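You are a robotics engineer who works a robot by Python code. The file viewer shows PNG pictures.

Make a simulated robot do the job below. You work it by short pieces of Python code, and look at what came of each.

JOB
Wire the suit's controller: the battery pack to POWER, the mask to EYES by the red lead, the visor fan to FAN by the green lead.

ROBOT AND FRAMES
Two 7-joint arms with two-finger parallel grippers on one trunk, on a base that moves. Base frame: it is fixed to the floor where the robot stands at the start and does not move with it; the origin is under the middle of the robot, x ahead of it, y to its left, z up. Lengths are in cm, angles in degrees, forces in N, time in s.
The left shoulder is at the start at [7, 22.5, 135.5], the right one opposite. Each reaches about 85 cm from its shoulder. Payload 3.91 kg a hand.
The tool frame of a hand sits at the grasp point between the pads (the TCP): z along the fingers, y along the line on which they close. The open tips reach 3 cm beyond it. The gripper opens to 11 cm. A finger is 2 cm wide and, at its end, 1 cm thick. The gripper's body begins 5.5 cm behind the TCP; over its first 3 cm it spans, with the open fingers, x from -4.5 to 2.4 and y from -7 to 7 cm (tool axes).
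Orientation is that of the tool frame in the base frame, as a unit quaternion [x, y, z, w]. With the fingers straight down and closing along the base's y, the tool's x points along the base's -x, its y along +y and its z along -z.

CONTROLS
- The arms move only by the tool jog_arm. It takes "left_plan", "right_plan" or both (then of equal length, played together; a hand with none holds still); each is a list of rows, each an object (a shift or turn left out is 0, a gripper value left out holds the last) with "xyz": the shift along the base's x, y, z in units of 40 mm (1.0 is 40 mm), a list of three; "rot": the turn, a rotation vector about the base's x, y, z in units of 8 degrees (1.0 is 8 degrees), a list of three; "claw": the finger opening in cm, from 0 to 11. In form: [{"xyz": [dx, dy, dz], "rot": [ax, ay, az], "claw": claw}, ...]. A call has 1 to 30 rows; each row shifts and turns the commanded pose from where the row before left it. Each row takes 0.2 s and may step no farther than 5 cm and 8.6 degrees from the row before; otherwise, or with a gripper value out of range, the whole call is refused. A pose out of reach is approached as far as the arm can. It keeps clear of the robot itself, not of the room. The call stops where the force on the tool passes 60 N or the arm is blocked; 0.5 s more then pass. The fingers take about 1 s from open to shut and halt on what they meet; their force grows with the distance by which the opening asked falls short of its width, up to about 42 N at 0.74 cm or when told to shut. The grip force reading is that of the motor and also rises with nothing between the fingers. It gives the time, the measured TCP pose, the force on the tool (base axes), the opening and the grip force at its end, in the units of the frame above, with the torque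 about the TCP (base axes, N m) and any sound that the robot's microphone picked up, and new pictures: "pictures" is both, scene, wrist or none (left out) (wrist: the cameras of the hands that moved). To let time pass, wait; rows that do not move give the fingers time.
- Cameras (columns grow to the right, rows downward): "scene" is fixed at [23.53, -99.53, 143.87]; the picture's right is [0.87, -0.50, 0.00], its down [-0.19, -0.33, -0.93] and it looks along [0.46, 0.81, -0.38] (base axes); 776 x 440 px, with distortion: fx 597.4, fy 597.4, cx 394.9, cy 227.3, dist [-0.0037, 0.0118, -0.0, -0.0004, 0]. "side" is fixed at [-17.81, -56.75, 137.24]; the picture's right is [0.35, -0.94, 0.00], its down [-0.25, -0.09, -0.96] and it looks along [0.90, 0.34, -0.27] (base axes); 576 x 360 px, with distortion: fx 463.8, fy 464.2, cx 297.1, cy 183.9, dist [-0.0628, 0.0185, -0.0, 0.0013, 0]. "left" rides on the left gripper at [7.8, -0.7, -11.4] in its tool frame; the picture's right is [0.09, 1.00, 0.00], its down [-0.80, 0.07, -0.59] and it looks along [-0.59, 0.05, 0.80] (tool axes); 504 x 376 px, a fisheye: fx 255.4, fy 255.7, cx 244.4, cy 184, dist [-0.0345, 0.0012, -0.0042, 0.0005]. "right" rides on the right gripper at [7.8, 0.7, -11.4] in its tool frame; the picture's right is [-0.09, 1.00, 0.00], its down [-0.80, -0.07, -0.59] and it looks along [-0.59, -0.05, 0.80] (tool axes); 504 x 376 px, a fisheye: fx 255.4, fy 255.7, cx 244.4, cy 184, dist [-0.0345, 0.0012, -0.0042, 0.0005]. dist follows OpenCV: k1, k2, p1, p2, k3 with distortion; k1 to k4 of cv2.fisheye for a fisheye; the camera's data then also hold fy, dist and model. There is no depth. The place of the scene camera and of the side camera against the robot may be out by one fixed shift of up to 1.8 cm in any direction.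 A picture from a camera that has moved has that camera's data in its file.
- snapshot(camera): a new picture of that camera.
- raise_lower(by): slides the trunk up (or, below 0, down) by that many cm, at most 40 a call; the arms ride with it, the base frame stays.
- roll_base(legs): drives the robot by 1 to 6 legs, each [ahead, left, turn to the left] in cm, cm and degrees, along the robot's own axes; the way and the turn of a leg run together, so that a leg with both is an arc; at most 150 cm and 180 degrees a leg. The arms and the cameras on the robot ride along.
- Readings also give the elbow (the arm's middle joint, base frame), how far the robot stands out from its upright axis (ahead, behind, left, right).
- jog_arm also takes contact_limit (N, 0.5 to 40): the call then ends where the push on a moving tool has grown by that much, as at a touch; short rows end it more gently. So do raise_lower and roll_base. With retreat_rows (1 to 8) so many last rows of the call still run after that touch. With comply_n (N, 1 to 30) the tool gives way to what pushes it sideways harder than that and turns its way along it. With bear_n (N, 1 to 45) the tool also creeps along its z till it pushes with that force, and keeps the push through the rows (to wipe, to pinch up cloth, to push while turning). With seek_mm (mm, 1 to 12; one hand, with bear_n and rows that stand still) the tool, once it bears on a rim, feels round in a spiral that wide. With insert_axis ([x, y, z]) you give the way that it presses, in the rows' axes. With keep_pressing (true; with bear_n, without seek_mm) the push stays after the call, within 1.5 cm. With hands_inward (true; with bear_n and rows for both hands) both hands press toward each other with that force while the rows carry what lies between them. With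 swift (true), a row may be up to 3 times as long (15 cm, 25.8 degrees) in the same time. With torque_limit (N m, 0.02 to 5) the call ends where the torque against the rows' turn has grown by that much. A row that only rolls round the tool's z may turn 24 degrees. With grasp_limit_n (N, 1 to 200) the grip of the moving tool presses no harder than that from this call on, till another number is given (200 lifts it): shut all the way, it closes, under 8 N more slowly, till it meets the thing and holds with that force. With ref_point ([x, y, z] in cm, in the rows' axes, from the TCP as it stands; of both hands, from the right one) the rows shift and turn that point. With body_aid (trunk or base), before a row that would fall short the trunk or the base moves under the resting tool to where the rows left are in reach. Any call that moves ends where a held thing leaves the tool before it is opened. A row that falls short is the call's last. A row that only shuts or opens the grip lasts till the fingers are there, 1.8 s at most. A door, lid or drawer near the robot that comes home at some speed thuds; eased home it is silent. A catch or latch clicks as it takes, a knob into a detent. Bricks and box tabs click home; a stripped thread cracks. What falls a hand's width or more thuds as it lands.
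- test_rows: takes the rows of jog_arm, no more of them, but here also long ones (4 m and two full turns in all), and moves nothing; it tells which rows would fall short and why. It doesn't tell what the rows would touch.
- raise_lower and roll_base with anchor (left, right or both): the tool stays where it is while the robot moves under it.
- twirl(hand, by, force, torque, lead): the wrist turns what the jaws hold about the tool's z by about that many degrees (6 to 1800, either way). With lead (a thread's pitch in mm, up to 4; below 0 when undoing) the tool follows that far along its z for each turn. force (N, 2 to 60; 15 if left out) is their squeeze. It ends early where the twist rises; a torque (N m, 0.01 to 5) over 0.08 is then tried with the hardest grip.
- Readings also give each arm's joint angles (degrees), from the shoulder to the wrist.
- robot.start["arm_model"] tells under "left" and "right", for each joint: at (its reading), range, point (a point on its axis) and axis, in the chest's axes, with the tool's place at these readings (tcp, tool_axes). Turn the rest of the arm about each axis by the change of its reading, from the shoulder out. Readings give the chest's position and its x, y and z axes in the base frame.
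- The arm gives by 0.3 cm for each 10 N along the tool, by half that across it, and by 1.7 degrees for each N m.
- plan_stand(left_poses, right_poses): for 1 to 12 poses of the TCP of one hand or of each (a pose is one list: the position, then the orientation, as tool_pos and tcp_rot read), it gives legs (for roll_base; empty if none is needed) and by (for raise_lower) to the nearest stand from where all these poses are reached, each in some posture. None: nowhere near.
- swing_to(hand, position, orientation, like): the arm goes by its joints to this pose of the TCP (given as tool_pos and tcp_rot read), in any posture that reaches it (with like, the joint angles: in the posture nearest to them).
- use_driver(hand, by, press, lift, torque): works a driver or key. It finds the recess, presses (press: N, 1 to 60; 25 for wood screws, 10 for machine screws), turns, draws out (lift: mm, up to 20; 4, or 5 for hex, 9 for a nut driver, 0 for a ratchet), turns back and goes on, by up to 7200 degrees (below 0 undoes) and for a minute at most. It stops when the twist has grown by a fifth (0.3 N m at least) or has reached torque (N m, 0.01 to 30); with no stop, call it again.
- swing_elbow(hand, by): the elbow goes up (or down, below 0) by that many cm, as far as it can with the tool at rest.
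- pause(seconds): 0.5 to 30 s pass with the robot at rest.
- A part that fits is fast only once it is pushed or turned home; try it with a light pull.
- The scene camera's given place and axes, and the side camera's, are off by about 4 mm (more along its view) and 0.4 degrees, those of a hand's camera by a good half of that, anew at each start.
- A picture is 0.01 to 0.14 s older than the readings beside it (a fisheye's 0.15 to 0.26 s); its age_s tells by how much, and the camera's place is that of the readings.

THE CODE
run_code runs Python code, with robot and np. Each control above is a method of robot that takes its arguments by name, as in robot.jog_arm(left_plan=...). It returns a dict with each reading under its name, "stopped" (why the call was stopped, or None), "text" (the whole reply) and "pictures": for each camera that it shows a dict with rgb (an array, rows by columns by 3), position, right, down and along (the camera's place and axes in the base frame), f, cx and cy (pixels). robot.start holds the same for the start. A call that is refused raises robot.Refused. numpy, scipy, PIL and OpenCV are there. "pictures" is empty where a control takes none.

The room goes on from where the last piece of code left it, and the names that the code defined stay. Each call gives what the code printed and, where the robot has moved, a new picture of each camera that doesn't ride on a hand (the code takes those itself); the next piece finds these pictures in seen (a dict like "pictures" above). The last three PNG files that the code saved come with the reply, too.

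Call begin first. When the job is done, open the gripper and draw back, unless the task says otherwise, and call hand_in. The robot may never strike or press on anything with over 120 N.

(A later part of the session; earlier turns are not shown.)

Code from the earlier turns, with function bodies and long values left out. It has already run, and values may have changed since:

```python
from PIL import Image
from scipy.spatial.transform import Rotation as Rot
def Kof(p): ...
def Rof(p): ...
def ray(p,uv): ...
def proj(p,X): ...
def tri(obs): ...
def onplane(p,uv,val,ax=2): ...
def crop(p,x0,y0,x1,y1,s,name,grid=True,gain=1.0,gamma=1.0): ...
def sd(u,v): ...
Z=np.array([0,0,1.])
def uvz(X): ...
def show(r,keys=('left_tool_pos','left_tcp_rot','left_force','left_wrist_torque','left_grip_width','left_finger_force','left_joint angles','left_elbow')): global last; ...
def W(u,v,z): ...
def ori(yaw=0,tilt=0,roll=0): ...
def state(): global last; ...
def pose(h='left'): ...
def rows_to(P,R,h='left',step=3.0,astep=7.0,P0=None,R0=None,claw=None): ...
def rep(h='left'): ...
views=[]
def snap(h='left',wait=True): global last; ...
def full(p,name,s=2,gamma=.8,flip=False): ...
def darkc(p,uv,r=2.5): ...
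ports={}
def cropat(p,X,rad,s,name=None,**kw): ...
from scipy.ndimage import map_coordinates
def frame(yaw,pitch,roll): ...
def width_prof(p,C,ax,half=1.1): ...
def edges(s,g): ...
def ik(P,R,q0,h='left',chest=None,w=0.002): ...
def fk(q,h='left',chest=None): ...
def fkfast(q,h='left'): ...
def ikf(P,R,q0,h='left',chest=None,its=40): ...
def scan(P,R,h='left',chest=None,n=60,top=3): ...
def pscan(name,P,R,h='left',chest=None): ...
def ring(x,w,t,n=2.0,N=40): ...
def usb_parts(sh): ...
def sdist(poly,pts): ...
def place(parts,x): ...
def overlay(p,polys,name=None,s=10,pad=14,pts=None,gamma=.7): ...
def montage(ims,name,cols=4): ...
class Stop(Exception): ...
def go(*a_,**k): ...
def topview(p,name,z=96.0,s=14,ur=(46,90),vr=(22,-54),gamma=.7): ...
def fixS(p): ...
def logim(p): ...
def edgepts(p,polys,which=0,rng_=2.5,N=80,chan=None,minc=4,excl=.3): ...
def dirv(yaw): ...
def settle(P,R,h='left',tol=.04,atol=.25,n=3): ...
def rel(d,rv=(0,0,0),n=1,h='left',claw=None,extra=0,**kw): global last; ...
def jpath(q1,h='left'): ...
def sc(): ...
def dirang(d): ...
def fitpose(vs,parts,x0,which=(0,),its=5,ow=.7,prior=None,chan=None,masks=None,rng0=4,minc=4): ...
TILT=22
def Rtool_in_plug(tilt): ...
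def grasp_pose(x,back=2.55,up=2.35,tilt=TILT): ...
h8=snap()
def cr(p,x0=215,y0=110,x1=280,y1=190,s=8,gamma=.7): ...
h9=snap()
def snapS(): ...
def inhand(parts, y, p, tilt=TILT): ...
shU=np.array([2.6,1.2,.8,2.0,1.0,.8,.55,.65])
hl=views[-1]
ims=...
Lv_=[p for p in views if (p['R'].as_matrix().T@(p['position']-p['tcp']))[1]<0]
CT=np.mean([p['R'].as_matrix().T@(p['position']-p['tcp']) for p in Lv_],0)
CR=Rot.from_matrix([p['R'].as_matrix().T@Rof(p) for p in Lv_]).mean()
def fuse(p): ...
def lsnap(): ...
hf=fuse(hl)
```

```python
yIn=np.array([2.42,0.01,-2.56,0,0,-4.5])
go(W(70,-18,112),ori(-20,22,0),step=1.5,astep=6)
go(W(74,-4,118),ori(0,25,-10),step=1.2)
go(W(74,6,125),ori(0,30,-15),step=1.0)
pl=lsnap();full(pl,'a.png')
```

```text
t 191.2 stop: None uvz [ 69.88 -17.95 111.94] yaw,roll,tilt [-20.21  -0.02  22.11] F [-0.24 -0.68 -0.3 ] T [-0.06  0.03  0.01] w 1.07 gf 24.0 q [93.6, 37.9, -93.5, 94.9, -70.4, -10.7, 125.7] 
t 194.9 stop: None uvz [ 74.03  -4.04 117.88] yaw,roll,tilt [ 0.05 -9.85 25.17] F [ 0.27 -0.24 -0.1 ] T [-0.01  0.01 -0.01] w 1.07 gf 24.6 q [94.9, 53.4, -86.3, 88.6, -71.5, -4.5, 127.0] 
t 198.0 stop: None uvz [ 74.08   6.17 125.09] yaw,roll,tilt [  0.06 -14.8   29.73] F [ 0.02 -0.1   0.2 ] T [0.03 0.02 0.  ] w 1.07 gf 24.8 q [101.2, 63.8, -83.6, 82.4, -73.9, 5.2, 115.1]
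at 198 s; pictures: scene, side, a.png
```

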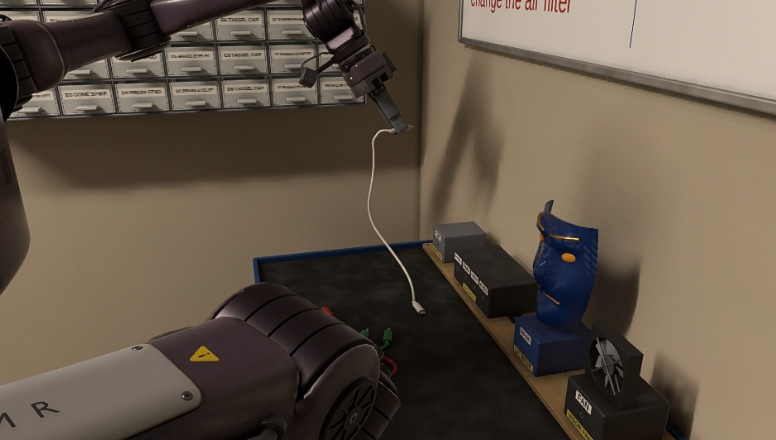

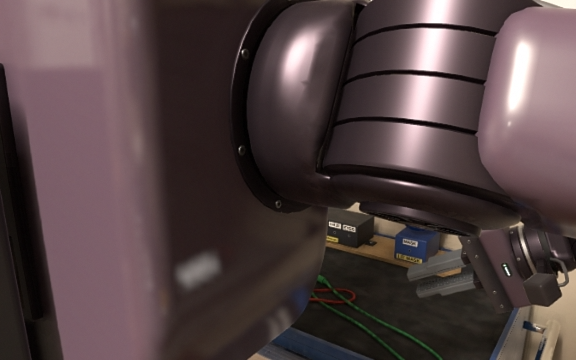

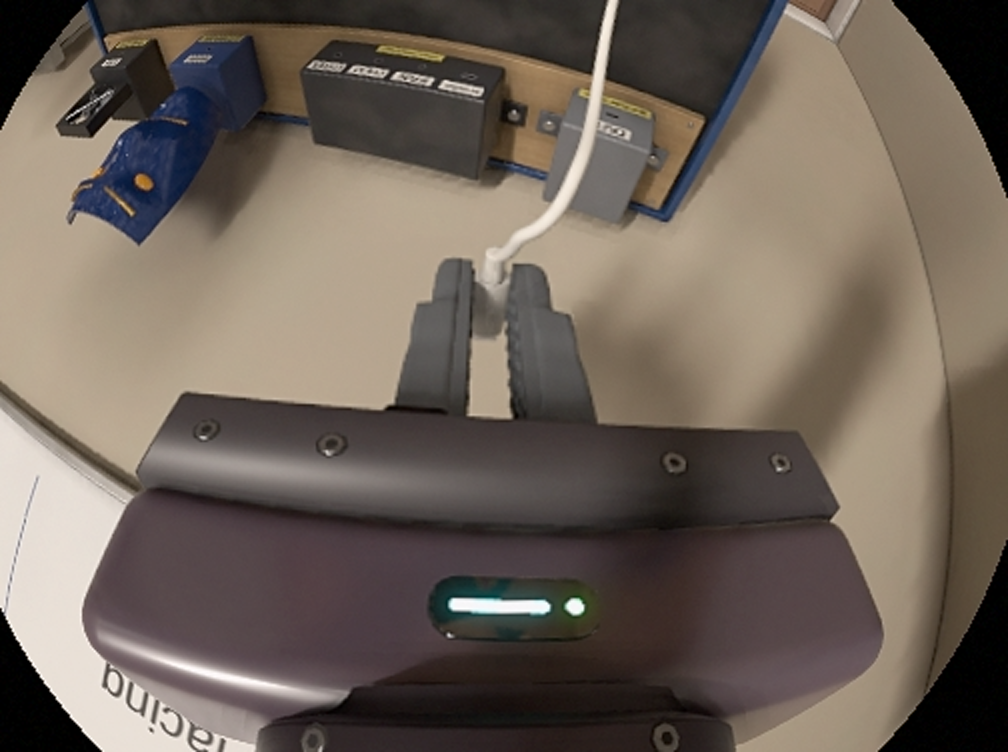

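```python
go(W(64,3,121),ori(-5,30,-15),step=1.2)
go(W(62,3,110),ori(-5,30,-10),step=1.2)
def tool_for_tip(tipW,y,Ltip,yaw=-0.35,tilt=TILT):
    Rin=Rot.from_euler('z',y[3],degrees=True)*Rot.from_euler('y',-y[4],degrees=True)*Rot.from_euler('x',y[5],degrees=True)
    Lv=frame(yaw,0,0)*Rin.inv()
    return tipW-Lv.apply(Rin.apply([Ltip,0,0])+y[:3]),Lv*Rtool_in_plug(tilt)
AX=dirv(-0.35);SD=dirv(89.65)
Pp,Rp=tool_for_tip(ports['OUT']-AX*2.0,yIn,.65)
go(Pp+W(-4,0,3),Rp,step=1.5)
go(Pp,Rp,step=1.0)
pl=lsnap();full(pl,'a.png')
print(proj(pl,ports['OUT']));crop(pl,200,115,290,215,9,'b.png',gamma=.7)
```

```text
t 200.9 stop: None uvz [ 63.99   2.72 120.97] yaw,roll,tilt [ -4.67 -15.15  30.11] F [-0.05  0.61 -0.4 ] T [ 0.03 -0.04 -0.03] w 1.07 gf 24.3 q [94.6, 81.1, -80.9, 110.9, -69.0, 4.4, 121.7] 
t 203.3 stop: None uvz [ 61.92   3.27 109.9 ] yaw,roll,tilt [ -5.13 -10.08  29.92] F [-0.41 -0.41 -0.5 ] T [0.02 0.   0.01] w 1.07 gf 24.2 q [81.7, 84.7, -87.7, 115.4, -53.5, -7.2, 115.2] 
t 205.8 stop: None uvz [ 74.39   8.01 104.85] yaw,roll,tilt [-0.63  4.56 21.98] F [-0.39 -0.1  -0.1 ] T [-0.    0.05  0.01] w 1.07 gf 24.3 q [84.6, 55.7, -94.5, 76.7, -61.0, -12.5, 107.4] 
t 207.3 stop: None uvz [ 78.47   8.2  102.12] yaw,roll,tilt [-0.08  4.44 21.9 ] F [ 0.63 -0.05  0.1 ] T [-0.04  0.04  0.  ] w 1.07 gf 24.6 q [81.5, 46.6, -93.6, 61.1, -58.0, -9.9, 102.0] 
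[[239.57 181.83]]
at 208 s; pictures: scene, side, a.png, b.png
```

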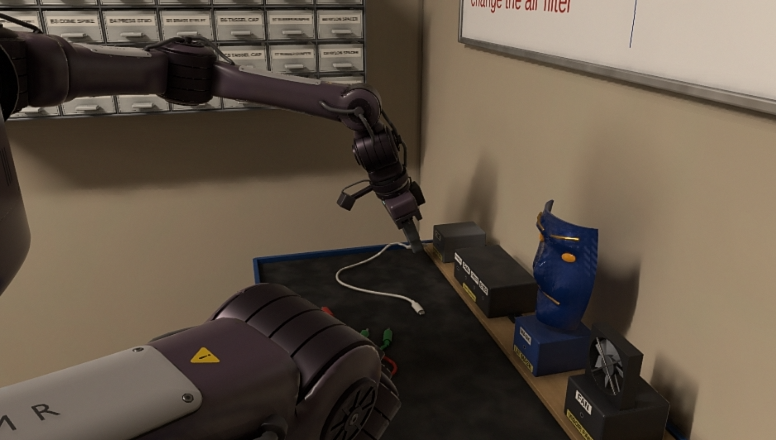

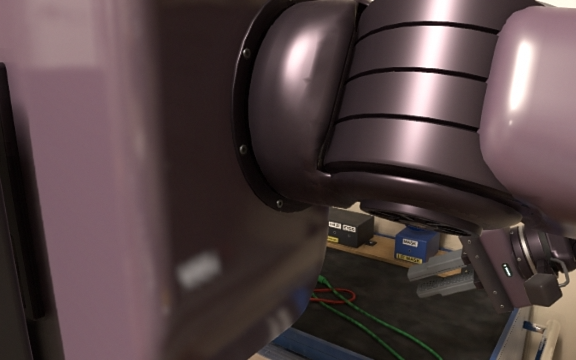

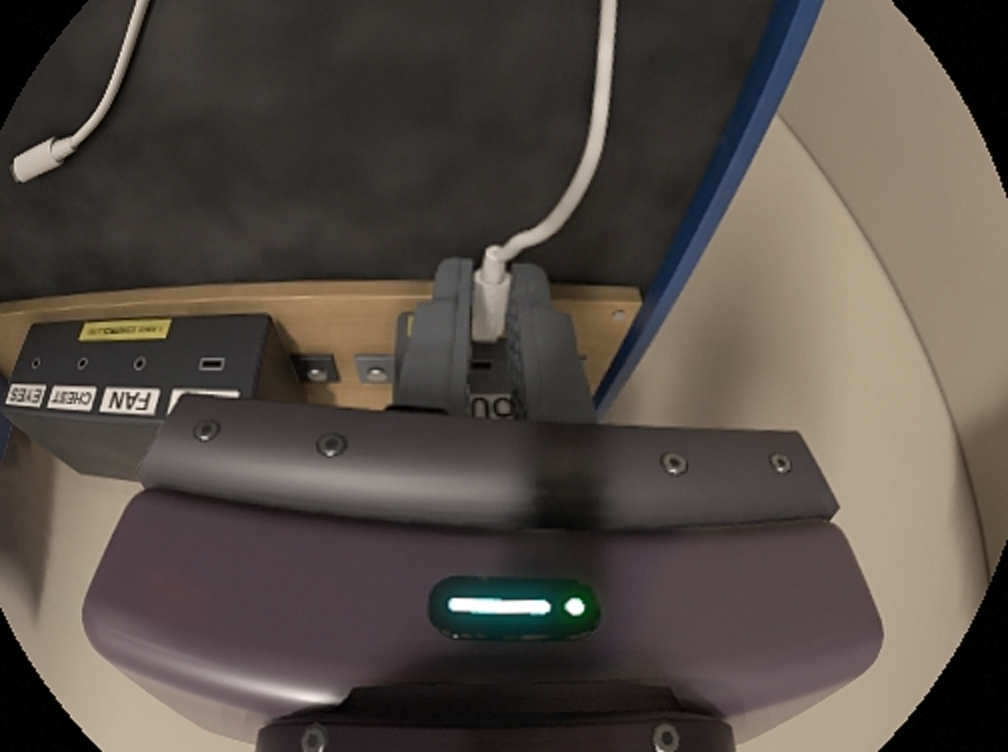

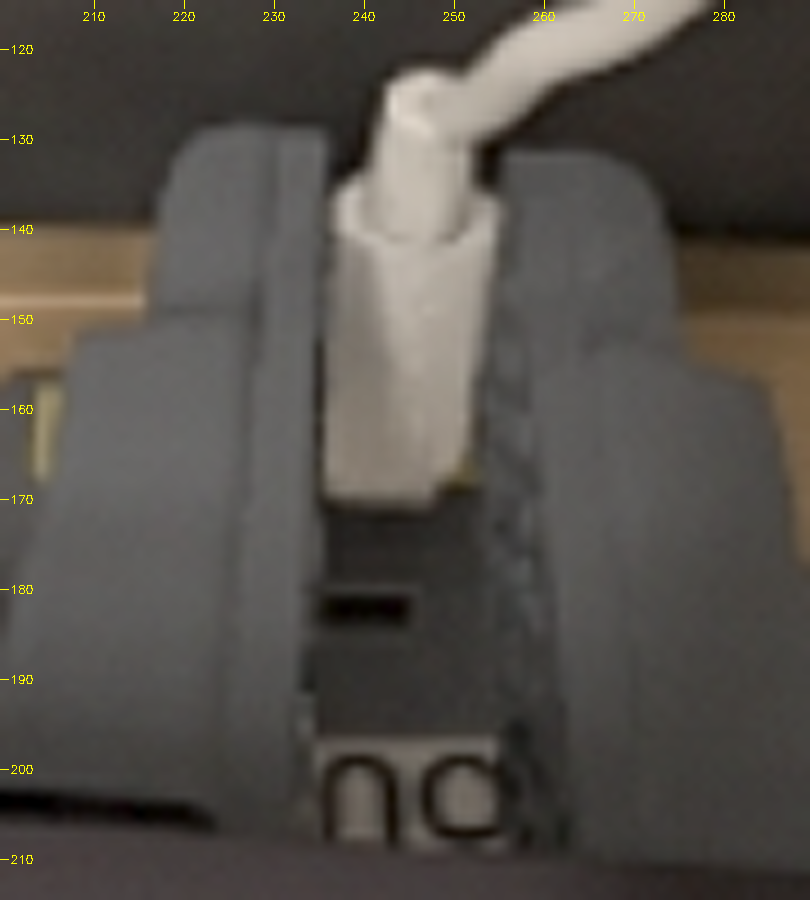

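```python
def tipW(p,y,Lt): return inhand([np.array([[Lt,0,0.]])],y,p)[0][0]
def offset(p,uv,port,y,Lt):
    o,d=ray(p,uv);X=o+d*((port-o)@AX)/(d@AX);e=X-tipW(p,y,Lt)
    print('port-tip: ahead %.2f left %.2f up %.2f'%(e@AX,e@SD,e[2]),' port seen',uvz(X));return e
e=offset(pl,(239.8,182.2),ports['OUT'],yIn,.65)
last=robot.jog_arm(left_plan=[{'claw':0},{},{}],grasp_limit_n=200)
rel(e-AX*.8,n=4,extra=2)
pl=lsnap();print(proj(pl,ports['OUT']));crop(pl,215,145,275,205,14,'b.png',gamma=.6)
s_=snapS();cropat(s_,ports['OUT'],25,16,'a.png',gamma=.7)
```

```text
port-tip: ahead 2.00 left -0.01 up -0.09  port seen [83.5   8.34 99.41]
t 209.7 stop: None uvz [ 79.77   8.06 102.01] yaw,roll,tilt [-0.08  4.44 21.9 ] F [-0.1  -0.44  0.4 ] T [ 0.    0.02 -0.03] w 1.03 gf 42.0 q [81.5, 43.6, -93.6, 56.3, -58.0, -8.7, 100.4] 
[[242.07 171.34]]
at 210 s; pictures: scene, side, b.png, a.png
```

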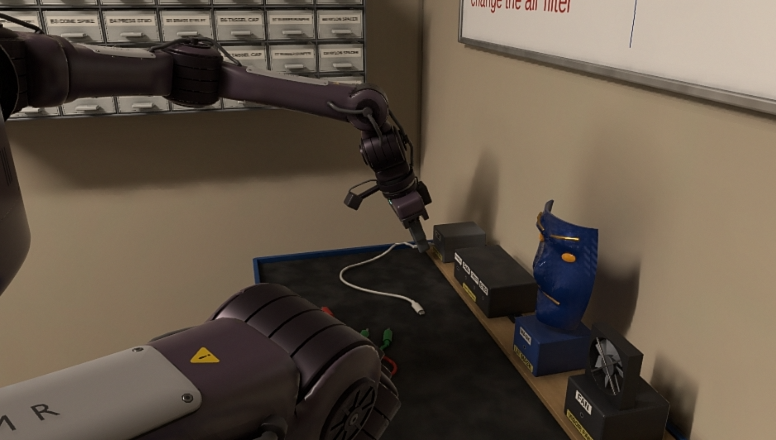

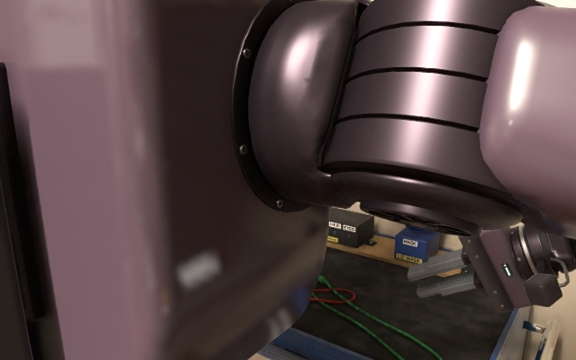

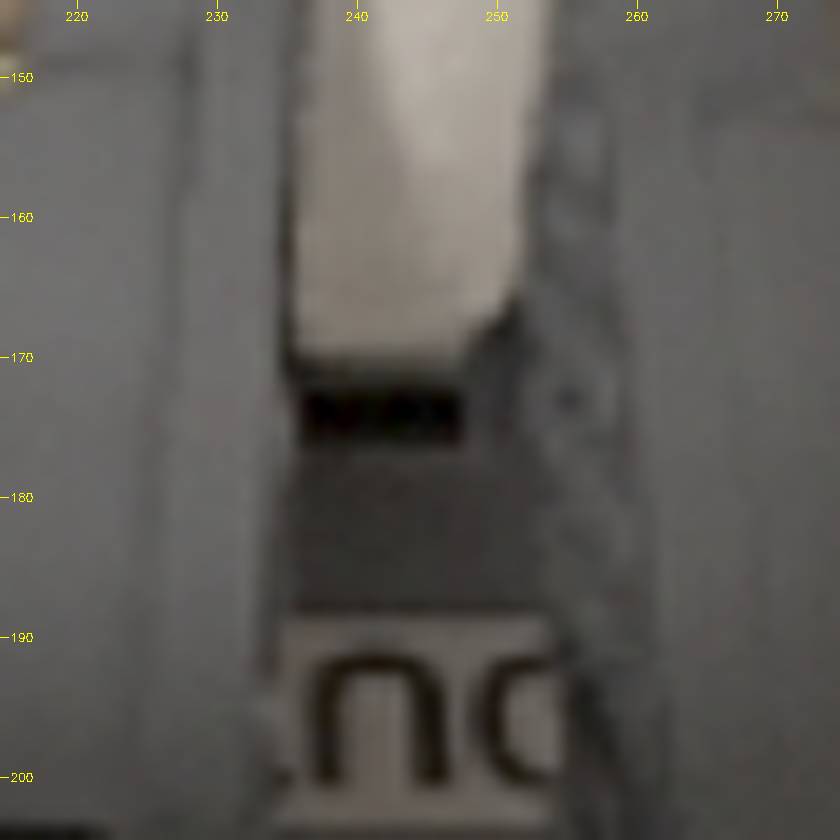

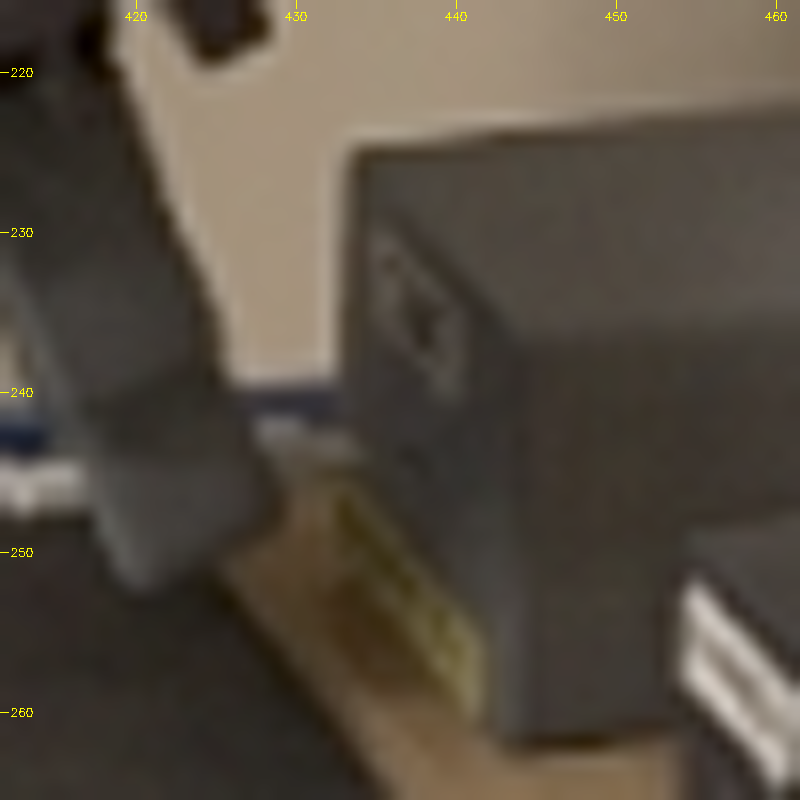

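```python
e=offset(pl,(241.7,174.2),ports['OUT'],yIn,.65)
P0=pose()[0]
r=rel(AX*1.3,n=16,contact_limit=3);print(r['text'][-400:] if 'click' in r['text'] else '')
print('advance',(pose()[0]-P0)@AX)
pl=lsnap();rep();print(proj(pl,ports['OUT']));crop(pl,215,145,275,205,14,'b.png',gamma=.6)
s_=snapS();cropat(s_,ports['OUT'],25,16,'a.png',gamma=.7)
```

```text
port-tip: ahead 0.63 left 0.02 up 0.08  port seen [83.5   8.29 99.62]
t 213.5 stop: stopped in row 14 (left hand): the force on the tool changed by as much as was asked; the commanded pose now lies on the row's line, as far along as the tool got uvz [ 80.47   8.25 101.91] yaw,roll,tilt [-0.3   4.45 21.64] F [-2.64 -0.16 -0.8 ] T [-0.02  0.07 -0.01] w 1.03 gf 42.0 q [81.5, 41.3, -93.8, 52.2, -57.9, -7.5, 99.0] 

advance 0.7087959833927321
t 214.0 stop: None uvz [ 80.47   8.25 101.91] yaw,roll,tilt [-0.3   4.45 21.64] F [-2.69 -0.79 -0.3 ] T [0.  0.1 0. ] w 1.03 gf 42.3 q [81.5, 41.3, -93.8, 52.2, -57.9, -7.5, 99.0] 
[[240.82 168.67]]
at 214 s; pictures: scene, side, b.png, a.png
```

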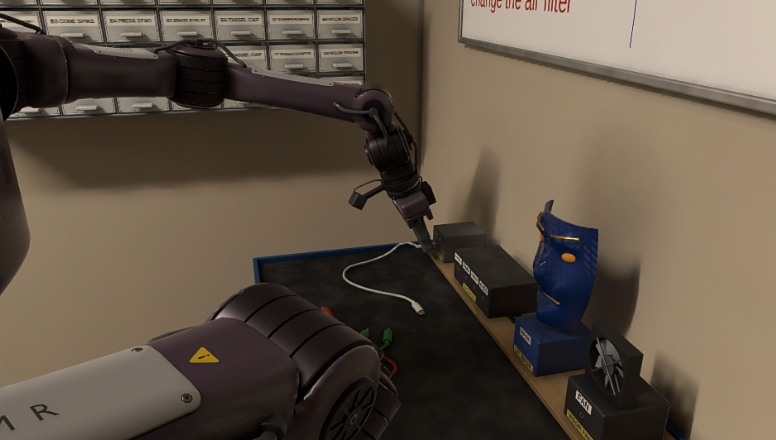

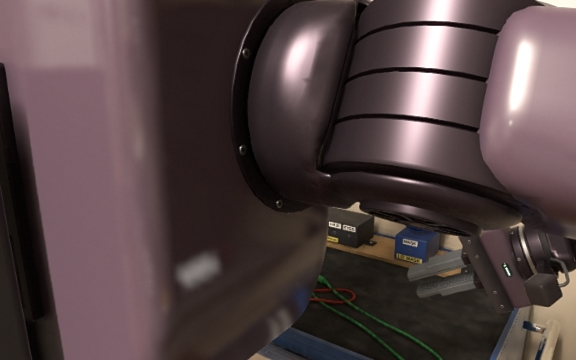

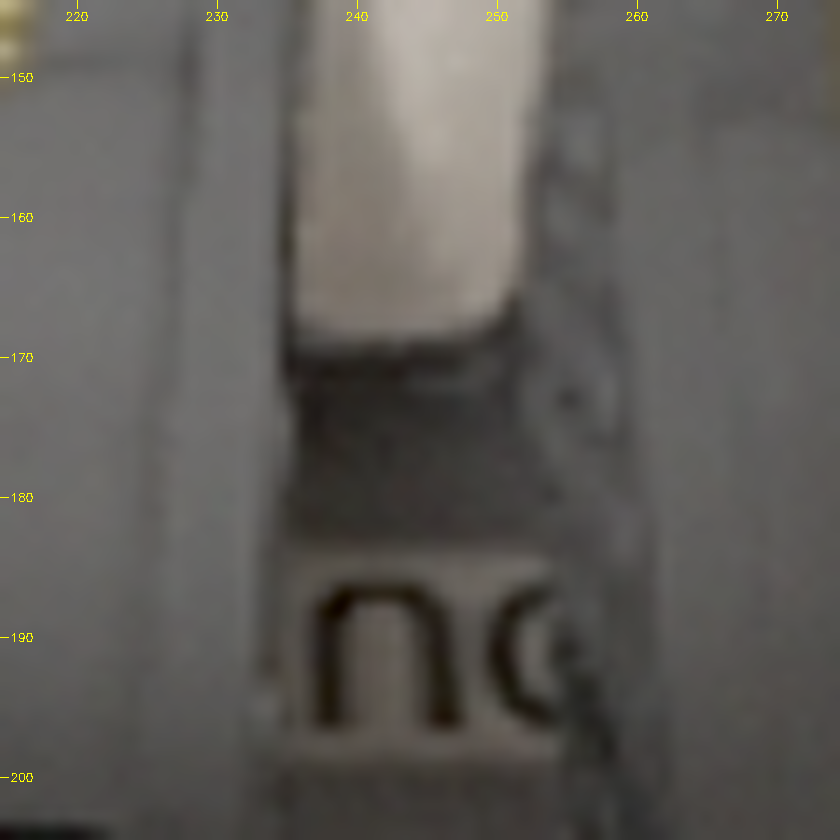

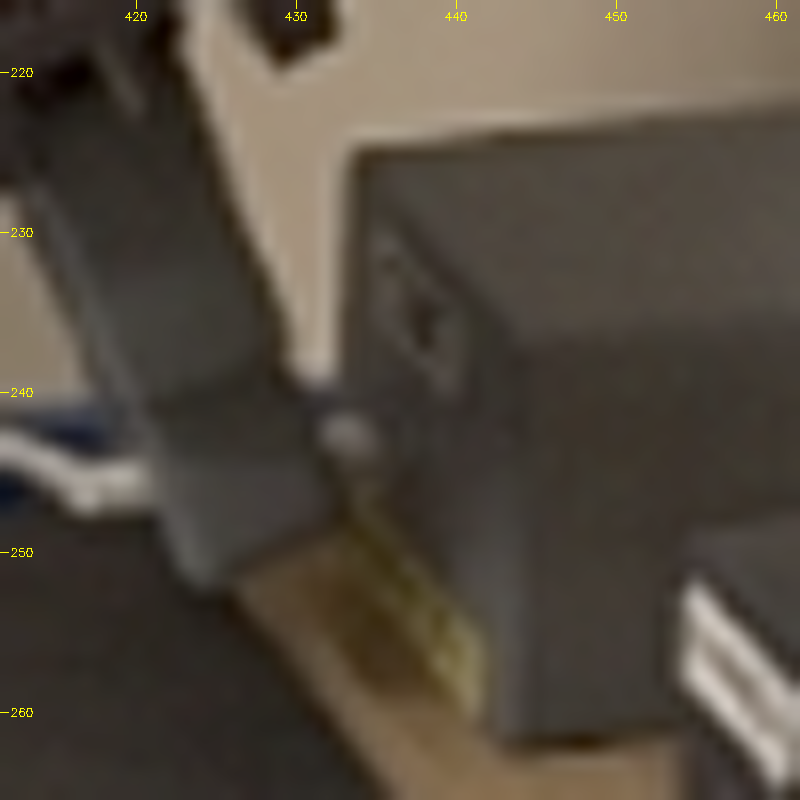

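```python
P0=pose()[0]
r=robot.jog_arm(left_plan=[{}]*5,bear_n=14,seek_mm=2.5,insert_axis=AX.tolist());last=r;print(r['text']);rep()
d=pose()[0]-P0;print('advance',d@AX,d@SD,d[2])
pl=lsnap();rep();print(proj(pl,ports['OUT']));crop(pl,215,135,275,205,13,'b.png',gamma=.6)
s_=snapS();cropat(s_,ports['OUT'],25,16,'a.png',gamma=.7)
```

```text
time: 217.3
left_tool_pos: [80.58, -12.12, 101.94]
left_tcp_rot: [0.132, 0.976, 0.016, 0.172]
left_force: [-6.5, 1.2, 2.8]
left_mean force: [-7.53, 1.66, 0.69]
left_wrist_torque: [0.02, 0.08, 0.01]
left_grip_width: 1.03
left_finger_force: 42.1
left_joint angles: [82.2, 36.6, -94.3, 44.1, -60.4, -4.9, 96.5]
left_elbow: [44.86, -2.41, 132.64]
right_tool_pos: [37.47, -54.92, 112.12]
right_tcp_rot: [-0.032, 0.856, 0.508, 0.085]
right_force: [0.6, 0.4, -0.5]
right_mean force: [-0.17, -0.14, -0.19]
right_wrist_torque: [0.03, -0.02, 0.0]
right_grip_width: 1.6
right_finger_force: 0.0
right_joint angles: [64.4, 77.6, -80.1, 118.4, -41.6, 39.4, 120.6]
right_elbow: [5.58, -85.28, 132.7]
left joints allow a turn about the tool's z of: [300.0, -330.0]
the left tool went since the first touch: [0.61, -0.15, 0.11]
trunk travel left (down, up): [-85.5, 8.5]
robot x, y, heading: [4.25, -32.03, -14.5]
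stands out: [71.4, 26.5, 45.2, 58.3]
chest position: [4.49, -32.04, 136.06]
chest axes: [[0.9683, -0.2497, -0.0028], [0.2497, 0.9683, 0.0002], [0.0027, -0.0009, 1.0]]
heard: snap
stopped in row 5 (left hand): it sank and bears again, or is held from two sides; the commanded pose is now the measured one
t 217.3 stop: stopped in row 5 (left hand): it sank and bears again, or is held from two sides; the commanded pose is now the measured one uvz [ 81.08   8.16 101.94] yaw,roll,tilt [-0.35  4.4  19.42] F [-6.6  -0.44  2.8 ] T [-0.    0.08  0.01] w 1.03 gf 42.1 q [82.2, 36.6, -94.3, 44.1, -60.4, -4.9, 96.5] SOUND ['snap']
advance 0.6024930442638807 -0.0905656204839522 0.030000000000001137
t 217.8 stop: None uvz [ 81.08   8.16 101.94] yaw,roll,tilt [-0.35  4.4  19.42] F [-5.    0.58  3.4 ] T [0.01 0.04 0.03] w 1.03 gf 41.9 q [82.2, 36.6, -94.3, 44.2, -60.4, -4.9, 96.5] 
[[242.38 164.21]]
at 218 s; pictures: scene, side, b.png, a.png
```

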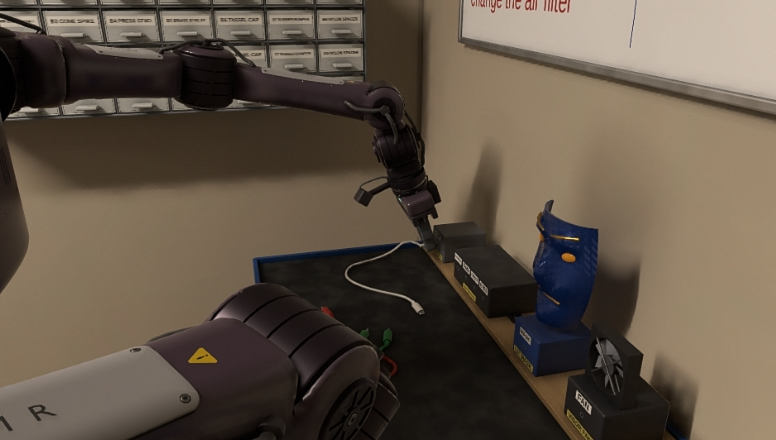

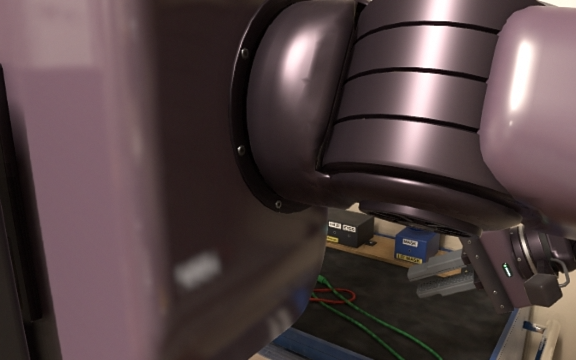

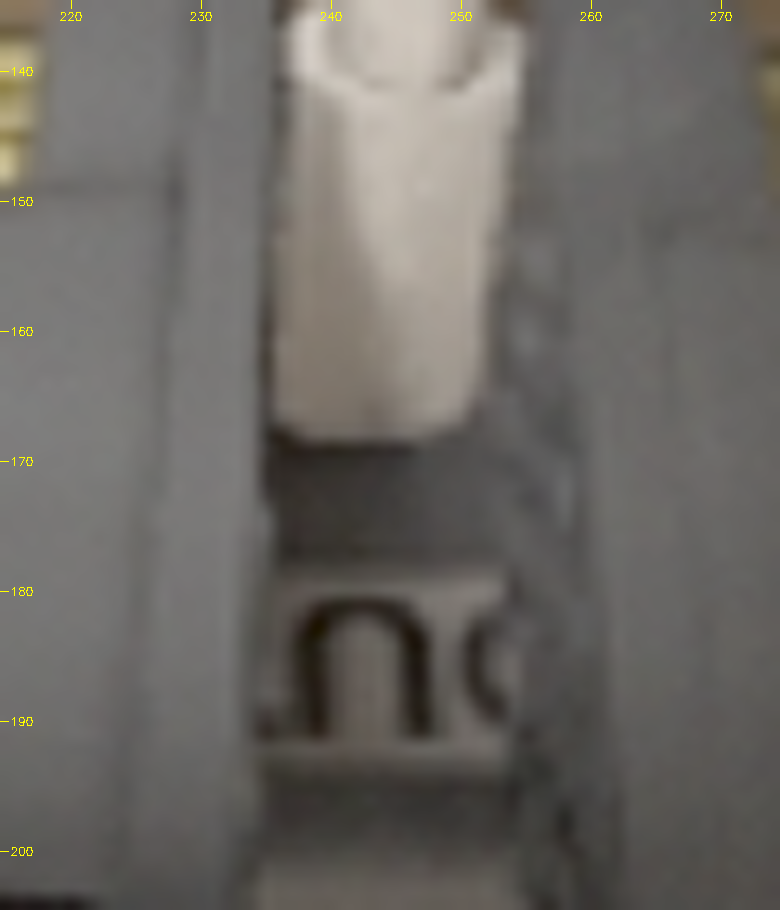

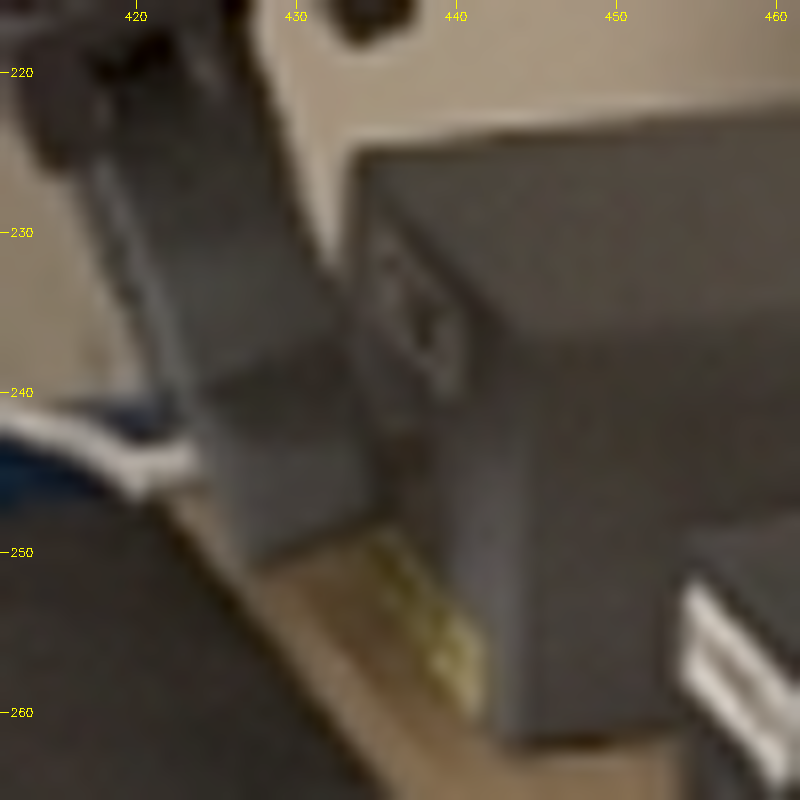

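```python
def meanF(h='left',t=.8):
    global last
    last=robot.pause(seconds=t);k=h+'_mean force';F=np.array(last[k] if k in last else last[h+'_force']);return np.array([F@AX,F@SD,F[2]])
for i in range(7):
    last=robot.jog_arm(left_plan=[{'xyz':((-AX*.06+(Z*.03 if i<2 else 0))/4).tolist()},{}]);F=meanF();print(F,uvz(pose()[0]),last.get('heard'))
    if F[0]>2.0: break
pl=lsnap();crop(pl,215,135,275,205,13,'b.png',gamma=.6)
```

```text
[-3.65  0.21  1.93] [ 81.08   8.16 101.93] None
[-3.33  0.08  1.7 ] [ 81.08   8.16 101.93] None
[-0.9  -0.72  1.74] [ 81.06   8.17 101.93] None
[ 0.01 -1.14  2.37] [ 81.06   8.17 101.93] None
[ 2.33 -1.08  1.73] [ 81.06   8.16 101.92] None
at 225 s; pictures: scene, side, b.png
```

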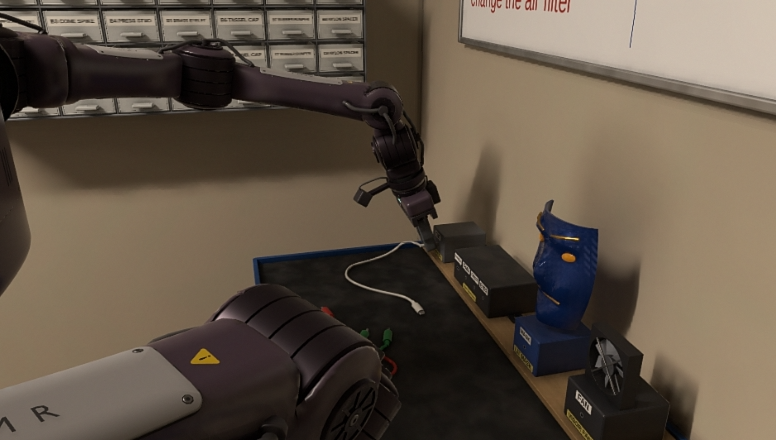

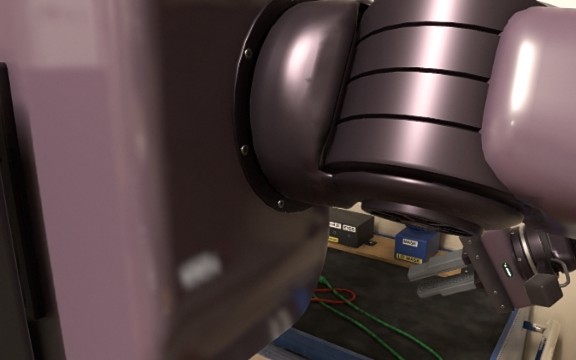

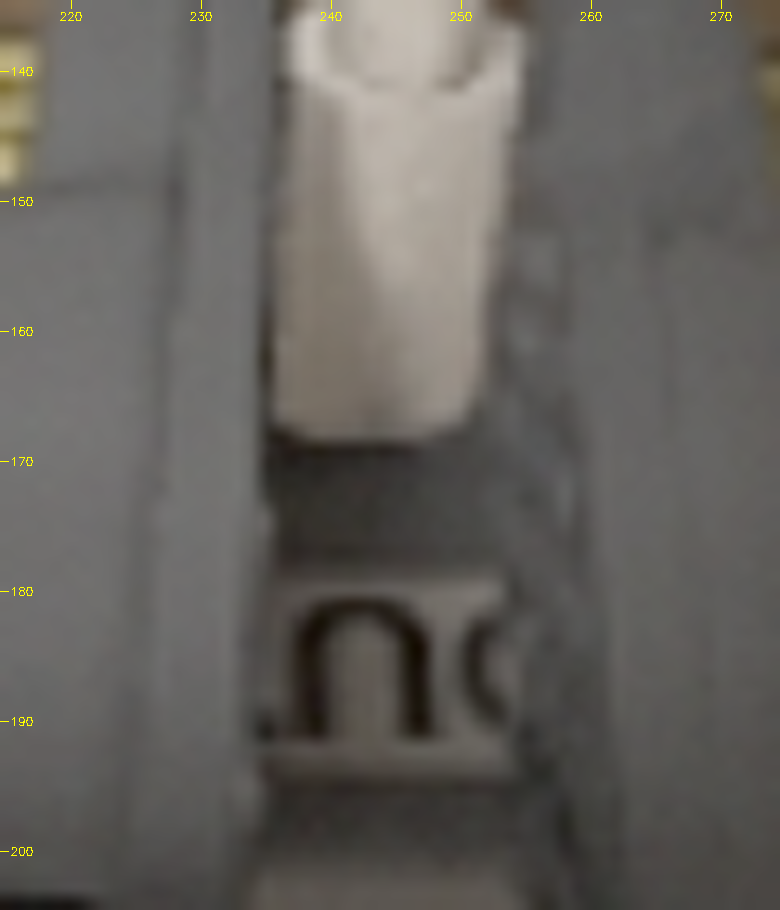

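```python
rel(AX*.18,n=2,extra=1);print(meanF())
last=robot.jog_arm(left_plan=[{'claw':2.6}]);rep()
rel(Z*4-AX*.6,n=6)
go(W(76,3,106),ori(-15,25,0),claw=6,step=2)
pl=lsnap();full(pl,'a.png');cropat(pl,ports['OUT']-AX*1.5,40,11,'b.png',gamma=.7)
```

```text
t 225.5 stop: None uvz [ 81.06   8.17 101.93] yaw,roll,tilt [-0.48  4.35 19.79] F [-0.07 -1.36  0.9 ] T [-0.04 -0.08 -0.02] w 1.03 gf 41.9 q [82.1, 37.5, -94.0, 45.6, -60.2, -5.3, 96.8] 
[ 0.84 -1.55  0.51]
t 227.3 stop: None uvz [ 81.16   8.33 102.  ] yaw,roll,tilt [-0.61  4.22 19.55] F [-0.    0.41  0.1 ] T [ 0.03 -0.02  0.01] w 2.63 gf 0.0 q [82.1, 37.2, -94.0, 44.9, -60.2, -5.0, 96.5] 
t 228.8 stop: None uvz [ 80.54   8.41 105.84] yaw,roll,tilt [-0.61  4.22 19.55] F [ 0.51 -0.8  -0.1 ] T [-0.02 -0.01  0.01] w 2.63 gf 0.0 q [85.7, 40.6, -92.1, 50.6, -65.1, -6.8, 98.1] 
t 230.1 stop: None uvz [ 76.07   2.87 106.17] yaw,roll,tilt [-14.68  -0.11  24.97] F [ 0.41  0.   -0.1 ] T [-0.    0.01 -0.02] w 6.03 gf 0.2 q [81.9, 54.0, -88.0, 76.4, -59.3, -6.4, 95.3]
at 231 s; pictures: scene, side, a.png, b.png
```

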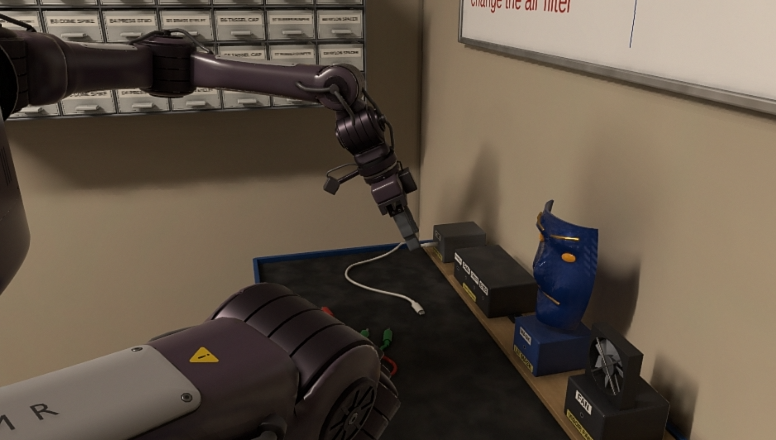

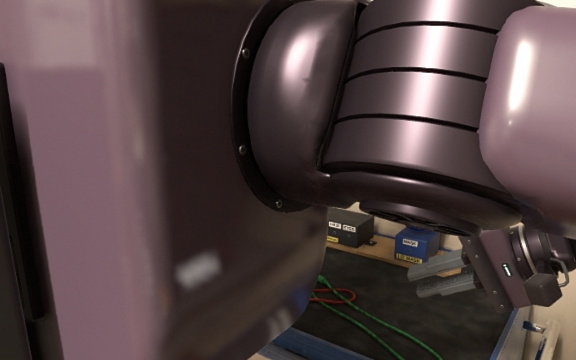

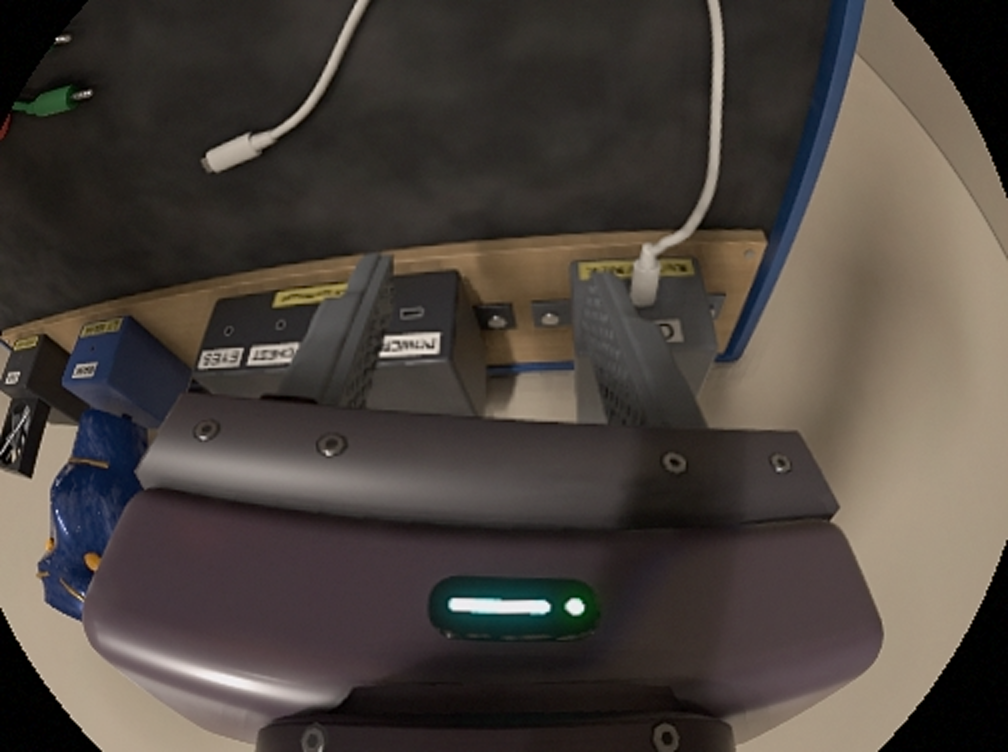

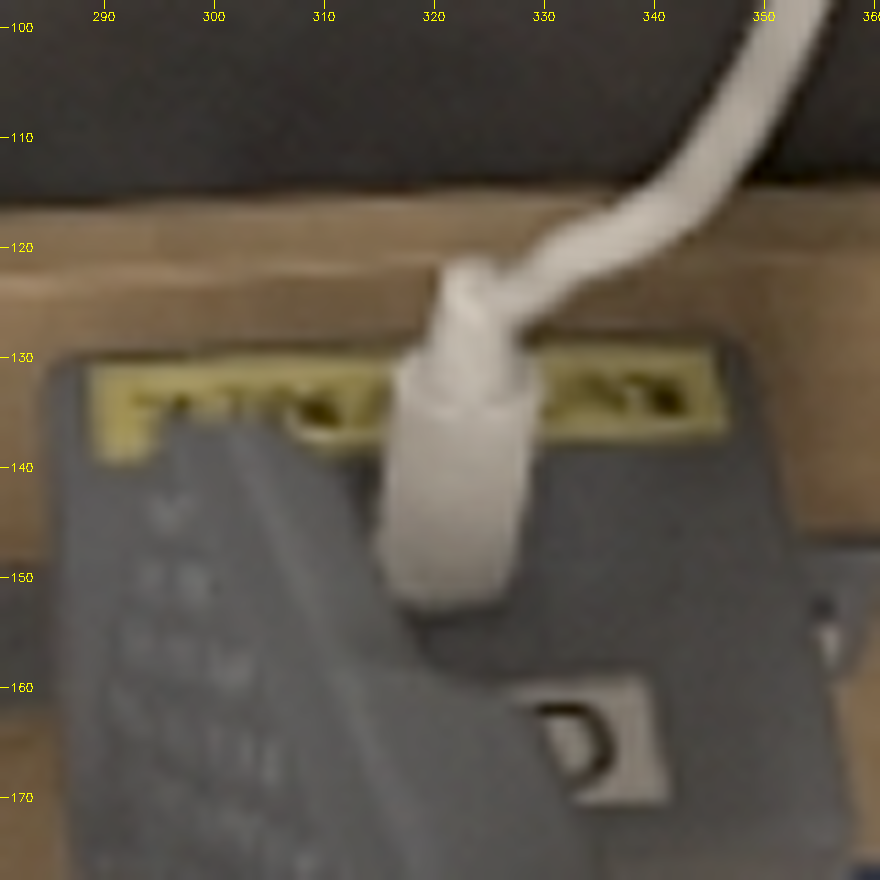

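```python
t_=onplane(pl,(101.5,83),96.3);b_=onplane(pl,(135,68),96.3);print(uvz(t_),uvz(b_),dirang(t_-b_))
Cw=(t_+b_)/2;yw=dirang(t_-b_)[0]
wv=[pl]
for dy,tl,d in [(35,25,(1,0,6.5)),(0,20,(1,0,6.5)),(-40,25,(0,0,6.5))]:
    go(Cw+dirv(yw+dy)*d[0]+Z*d[2],ori(yw+dy,tl),claw=6);wv.append(lsnap())
d=(t_-b_)/np.linalg.norm(t_-b_)
for r0 in (-30,30):
    xw,o,e,ims=fitpose(wv,usb_parts(np.array([2.6,1.27,.82,2,1,.85,.58,.62])),np.r_[uvz(t_-.6*d),yw,0,r0],which=(0,));print(xw,o.ravel(),e)
montage(ims,'a.png',2);cropat(wv[1],ports['OUT']-AX*1.5,40,11,'b.png',gamma=.7)
```

```text
[ 74.36 -10.66  96.3 ] [73.94 -6.5  96.3 ] (np.float64(-84.33557686831507), np.float64(0.0))
t 232.1 stop: None uvz [ 74.74  -9.31 102.82] yaw,roll,tilt [-49.45   0.2   25.03] F [ 0.05 -0.19  1.3 ] T [ 0.01  0.   -0.01] w 6.03 gf 0.1 q [81.0, 43.8, -93.3, 74.8, -55.1, 4.0, 71.5] 
t 234.4 stop: None uvz [ 74.32  -9.57 102.75] yaw,roll,tilt [-84.29   0.39  20.41] F [0.75 0.29 0.2 ] T [-0.03 -0.05  0.01] w 6.03 gf 0.1 q [87.4, 32.6, -103.3, 57.8, -64.3, 22.7, 34.9] 
t 237.3 stop: None uvz [ 74.01  -8.47 102.94] yaw,roll,tilt [-124.53   -0.36   24.91] F [-0.39  0.31 -0.7 ] T [-0.02  0.    0.  ] w 6.03 gf 0.0 q [91.6, 10.6, -142.6, 30.8, -60.1, 68.7, -3.6] 
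[ 74.47  -9.93  96.16 -85.12   0.27   2.53] [-2.29 -0.63 -1.11 -0.18  1.1  -0.85  2.04 -0.09] 0.28339038634002195
[ 74.47  -9.93  96.16 -85.1    0.28   2.45] [-2.3  -0.63 -1.11 -0.18  1.07 -0.84  2.   -0.1 ] 0.2846039050624293
at 238 s; pictures: scene, side, a.png, b.png
```

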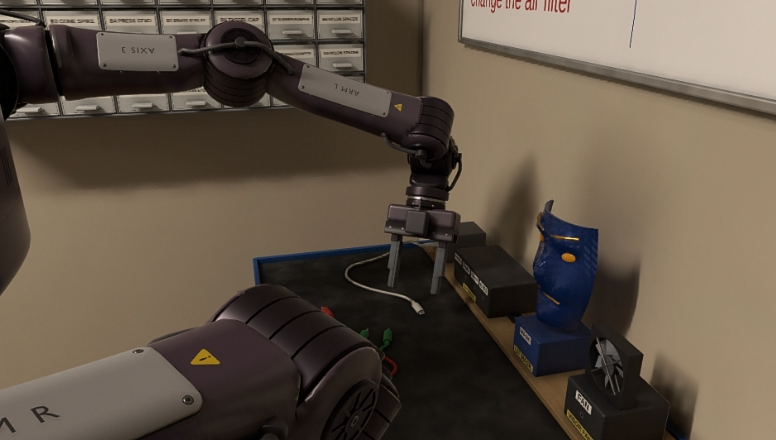

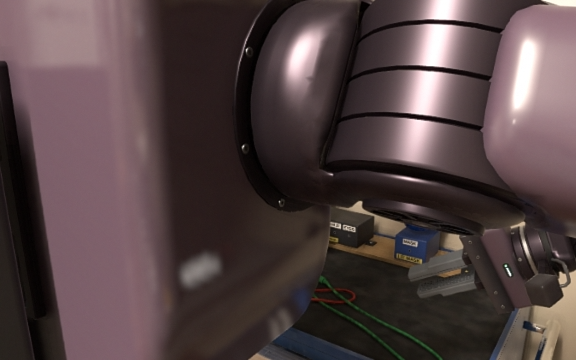

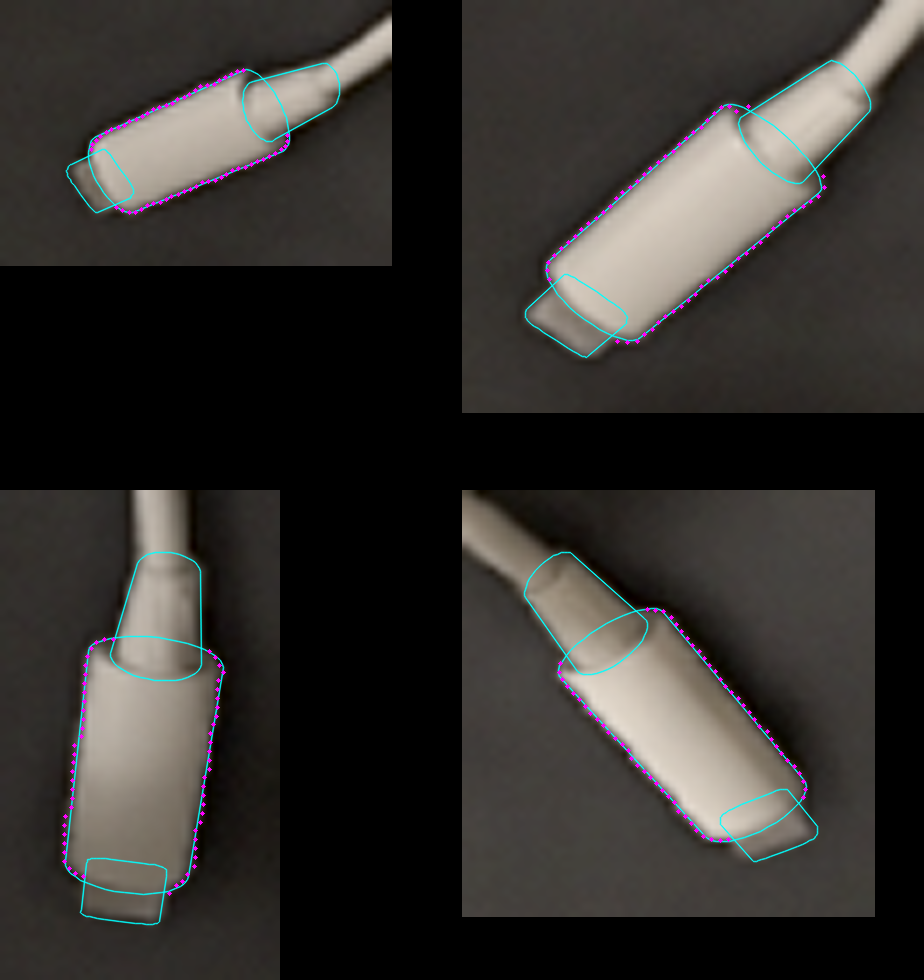

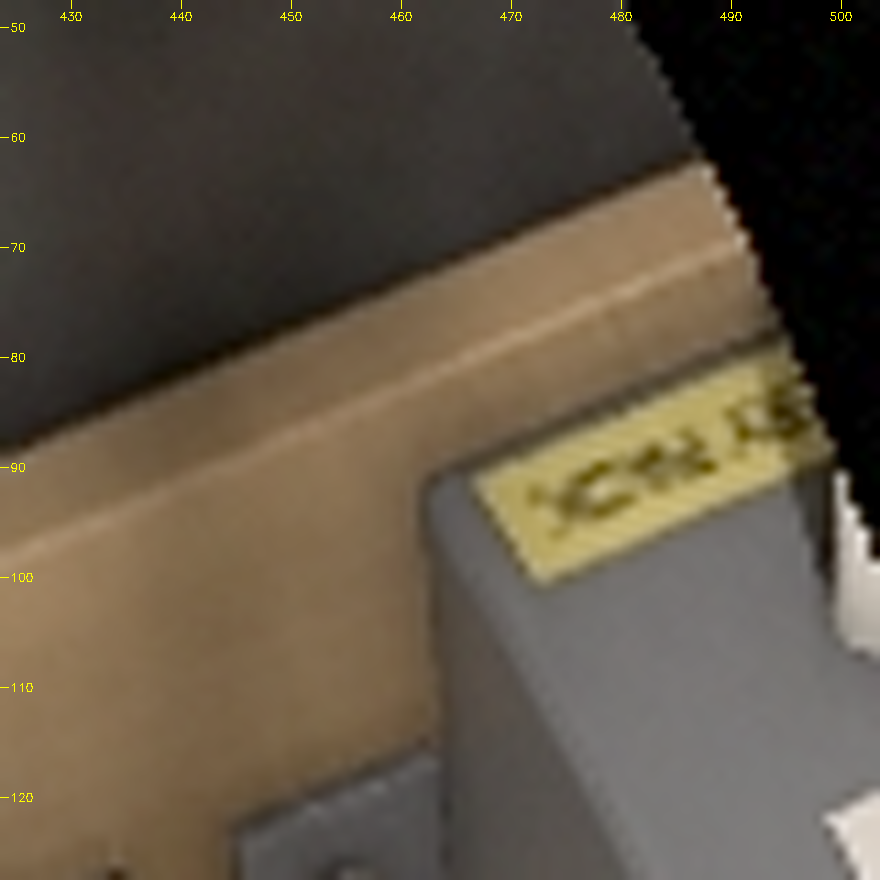

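```python
TILT=14
def pre_grasp(x,back,tilt,claw=2.8):
    G=W(x[0],x[1],100.6)-back*dirv(x[3]);Rg=ori(x[3],tilt)
    go(G+Z*2.5,Rg,claw=claw);go(G,Rg,step=1.0)
    return G,Rg
def touch_mat(h='left'):
    P,R=pose(h);r=go(np.r_[P[:2],98.6],R,h=h,step=.15,contact_limit=2.5)
    assert r['stopped'] and pose(h)[0][2]<99.45,'no mat touch'
G,Rg=pre_grasp(xw,2.25,TILT)
touch_mat()
pl=lsnap()
Lv=pl['R']*Rtool_in_plug(TILT).inv();print(Lv.inv().apply(W(*xw[:3])-pl['tcp']),(Lv.inv()*frame(*xw[3:])).as_euler('ZYX',degrees=True))
overlay(pl,[proj(pl,q) for q in place(usb_parts(shU),xw)],'a.png',s=10,pad=25)
```

```text
t 239.4 stop: None uvz [ 74.28  -7.67 102.99] yaw,roll,tilt [-84.98   0.29  13.66] F [0.12 0.34 0.1 ] T [ 0.02  0.   -0.01] w 2.82 gf 0.0 q [89.9, 31.2, -106.1, 57.0, -68.0, 19.8, 34.0] 
t 241.2 stop: None uvz [ 74.32  -7.69 100.67] yaw,roll,tilt [-84.92   0.09  14.25] F [ 0.22 -0.05  0.3 ] T [-0.01 -0.02  0.03] w 2.82 gf 0.1 q [87.2, 29.7, -106.5, 53.8, -66.0, 20.4, 32.8] 
t 244.1 stop: stopped in row 12 (left hand): the force on the tool changed by as much as was asked; the commanded pose now lies on the row's line, as far along as the tool got uvz [74.29 -7.81 99.21] yaw,roll,tilt [-84.92   0.09  14.25] F [-0.24  0.14 -0.1 ] T [ 0.   -0.01  0.03] w 2.82 gf 0.1 q [85.6, 28.9, -106.6, 52.3, -64.8, 20.2, 32.3] 
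[ 2.17 -0.09 -3.04] [-0.12 -0.08  2.36]
at 245 s; pictures: scene, side, a.png
```

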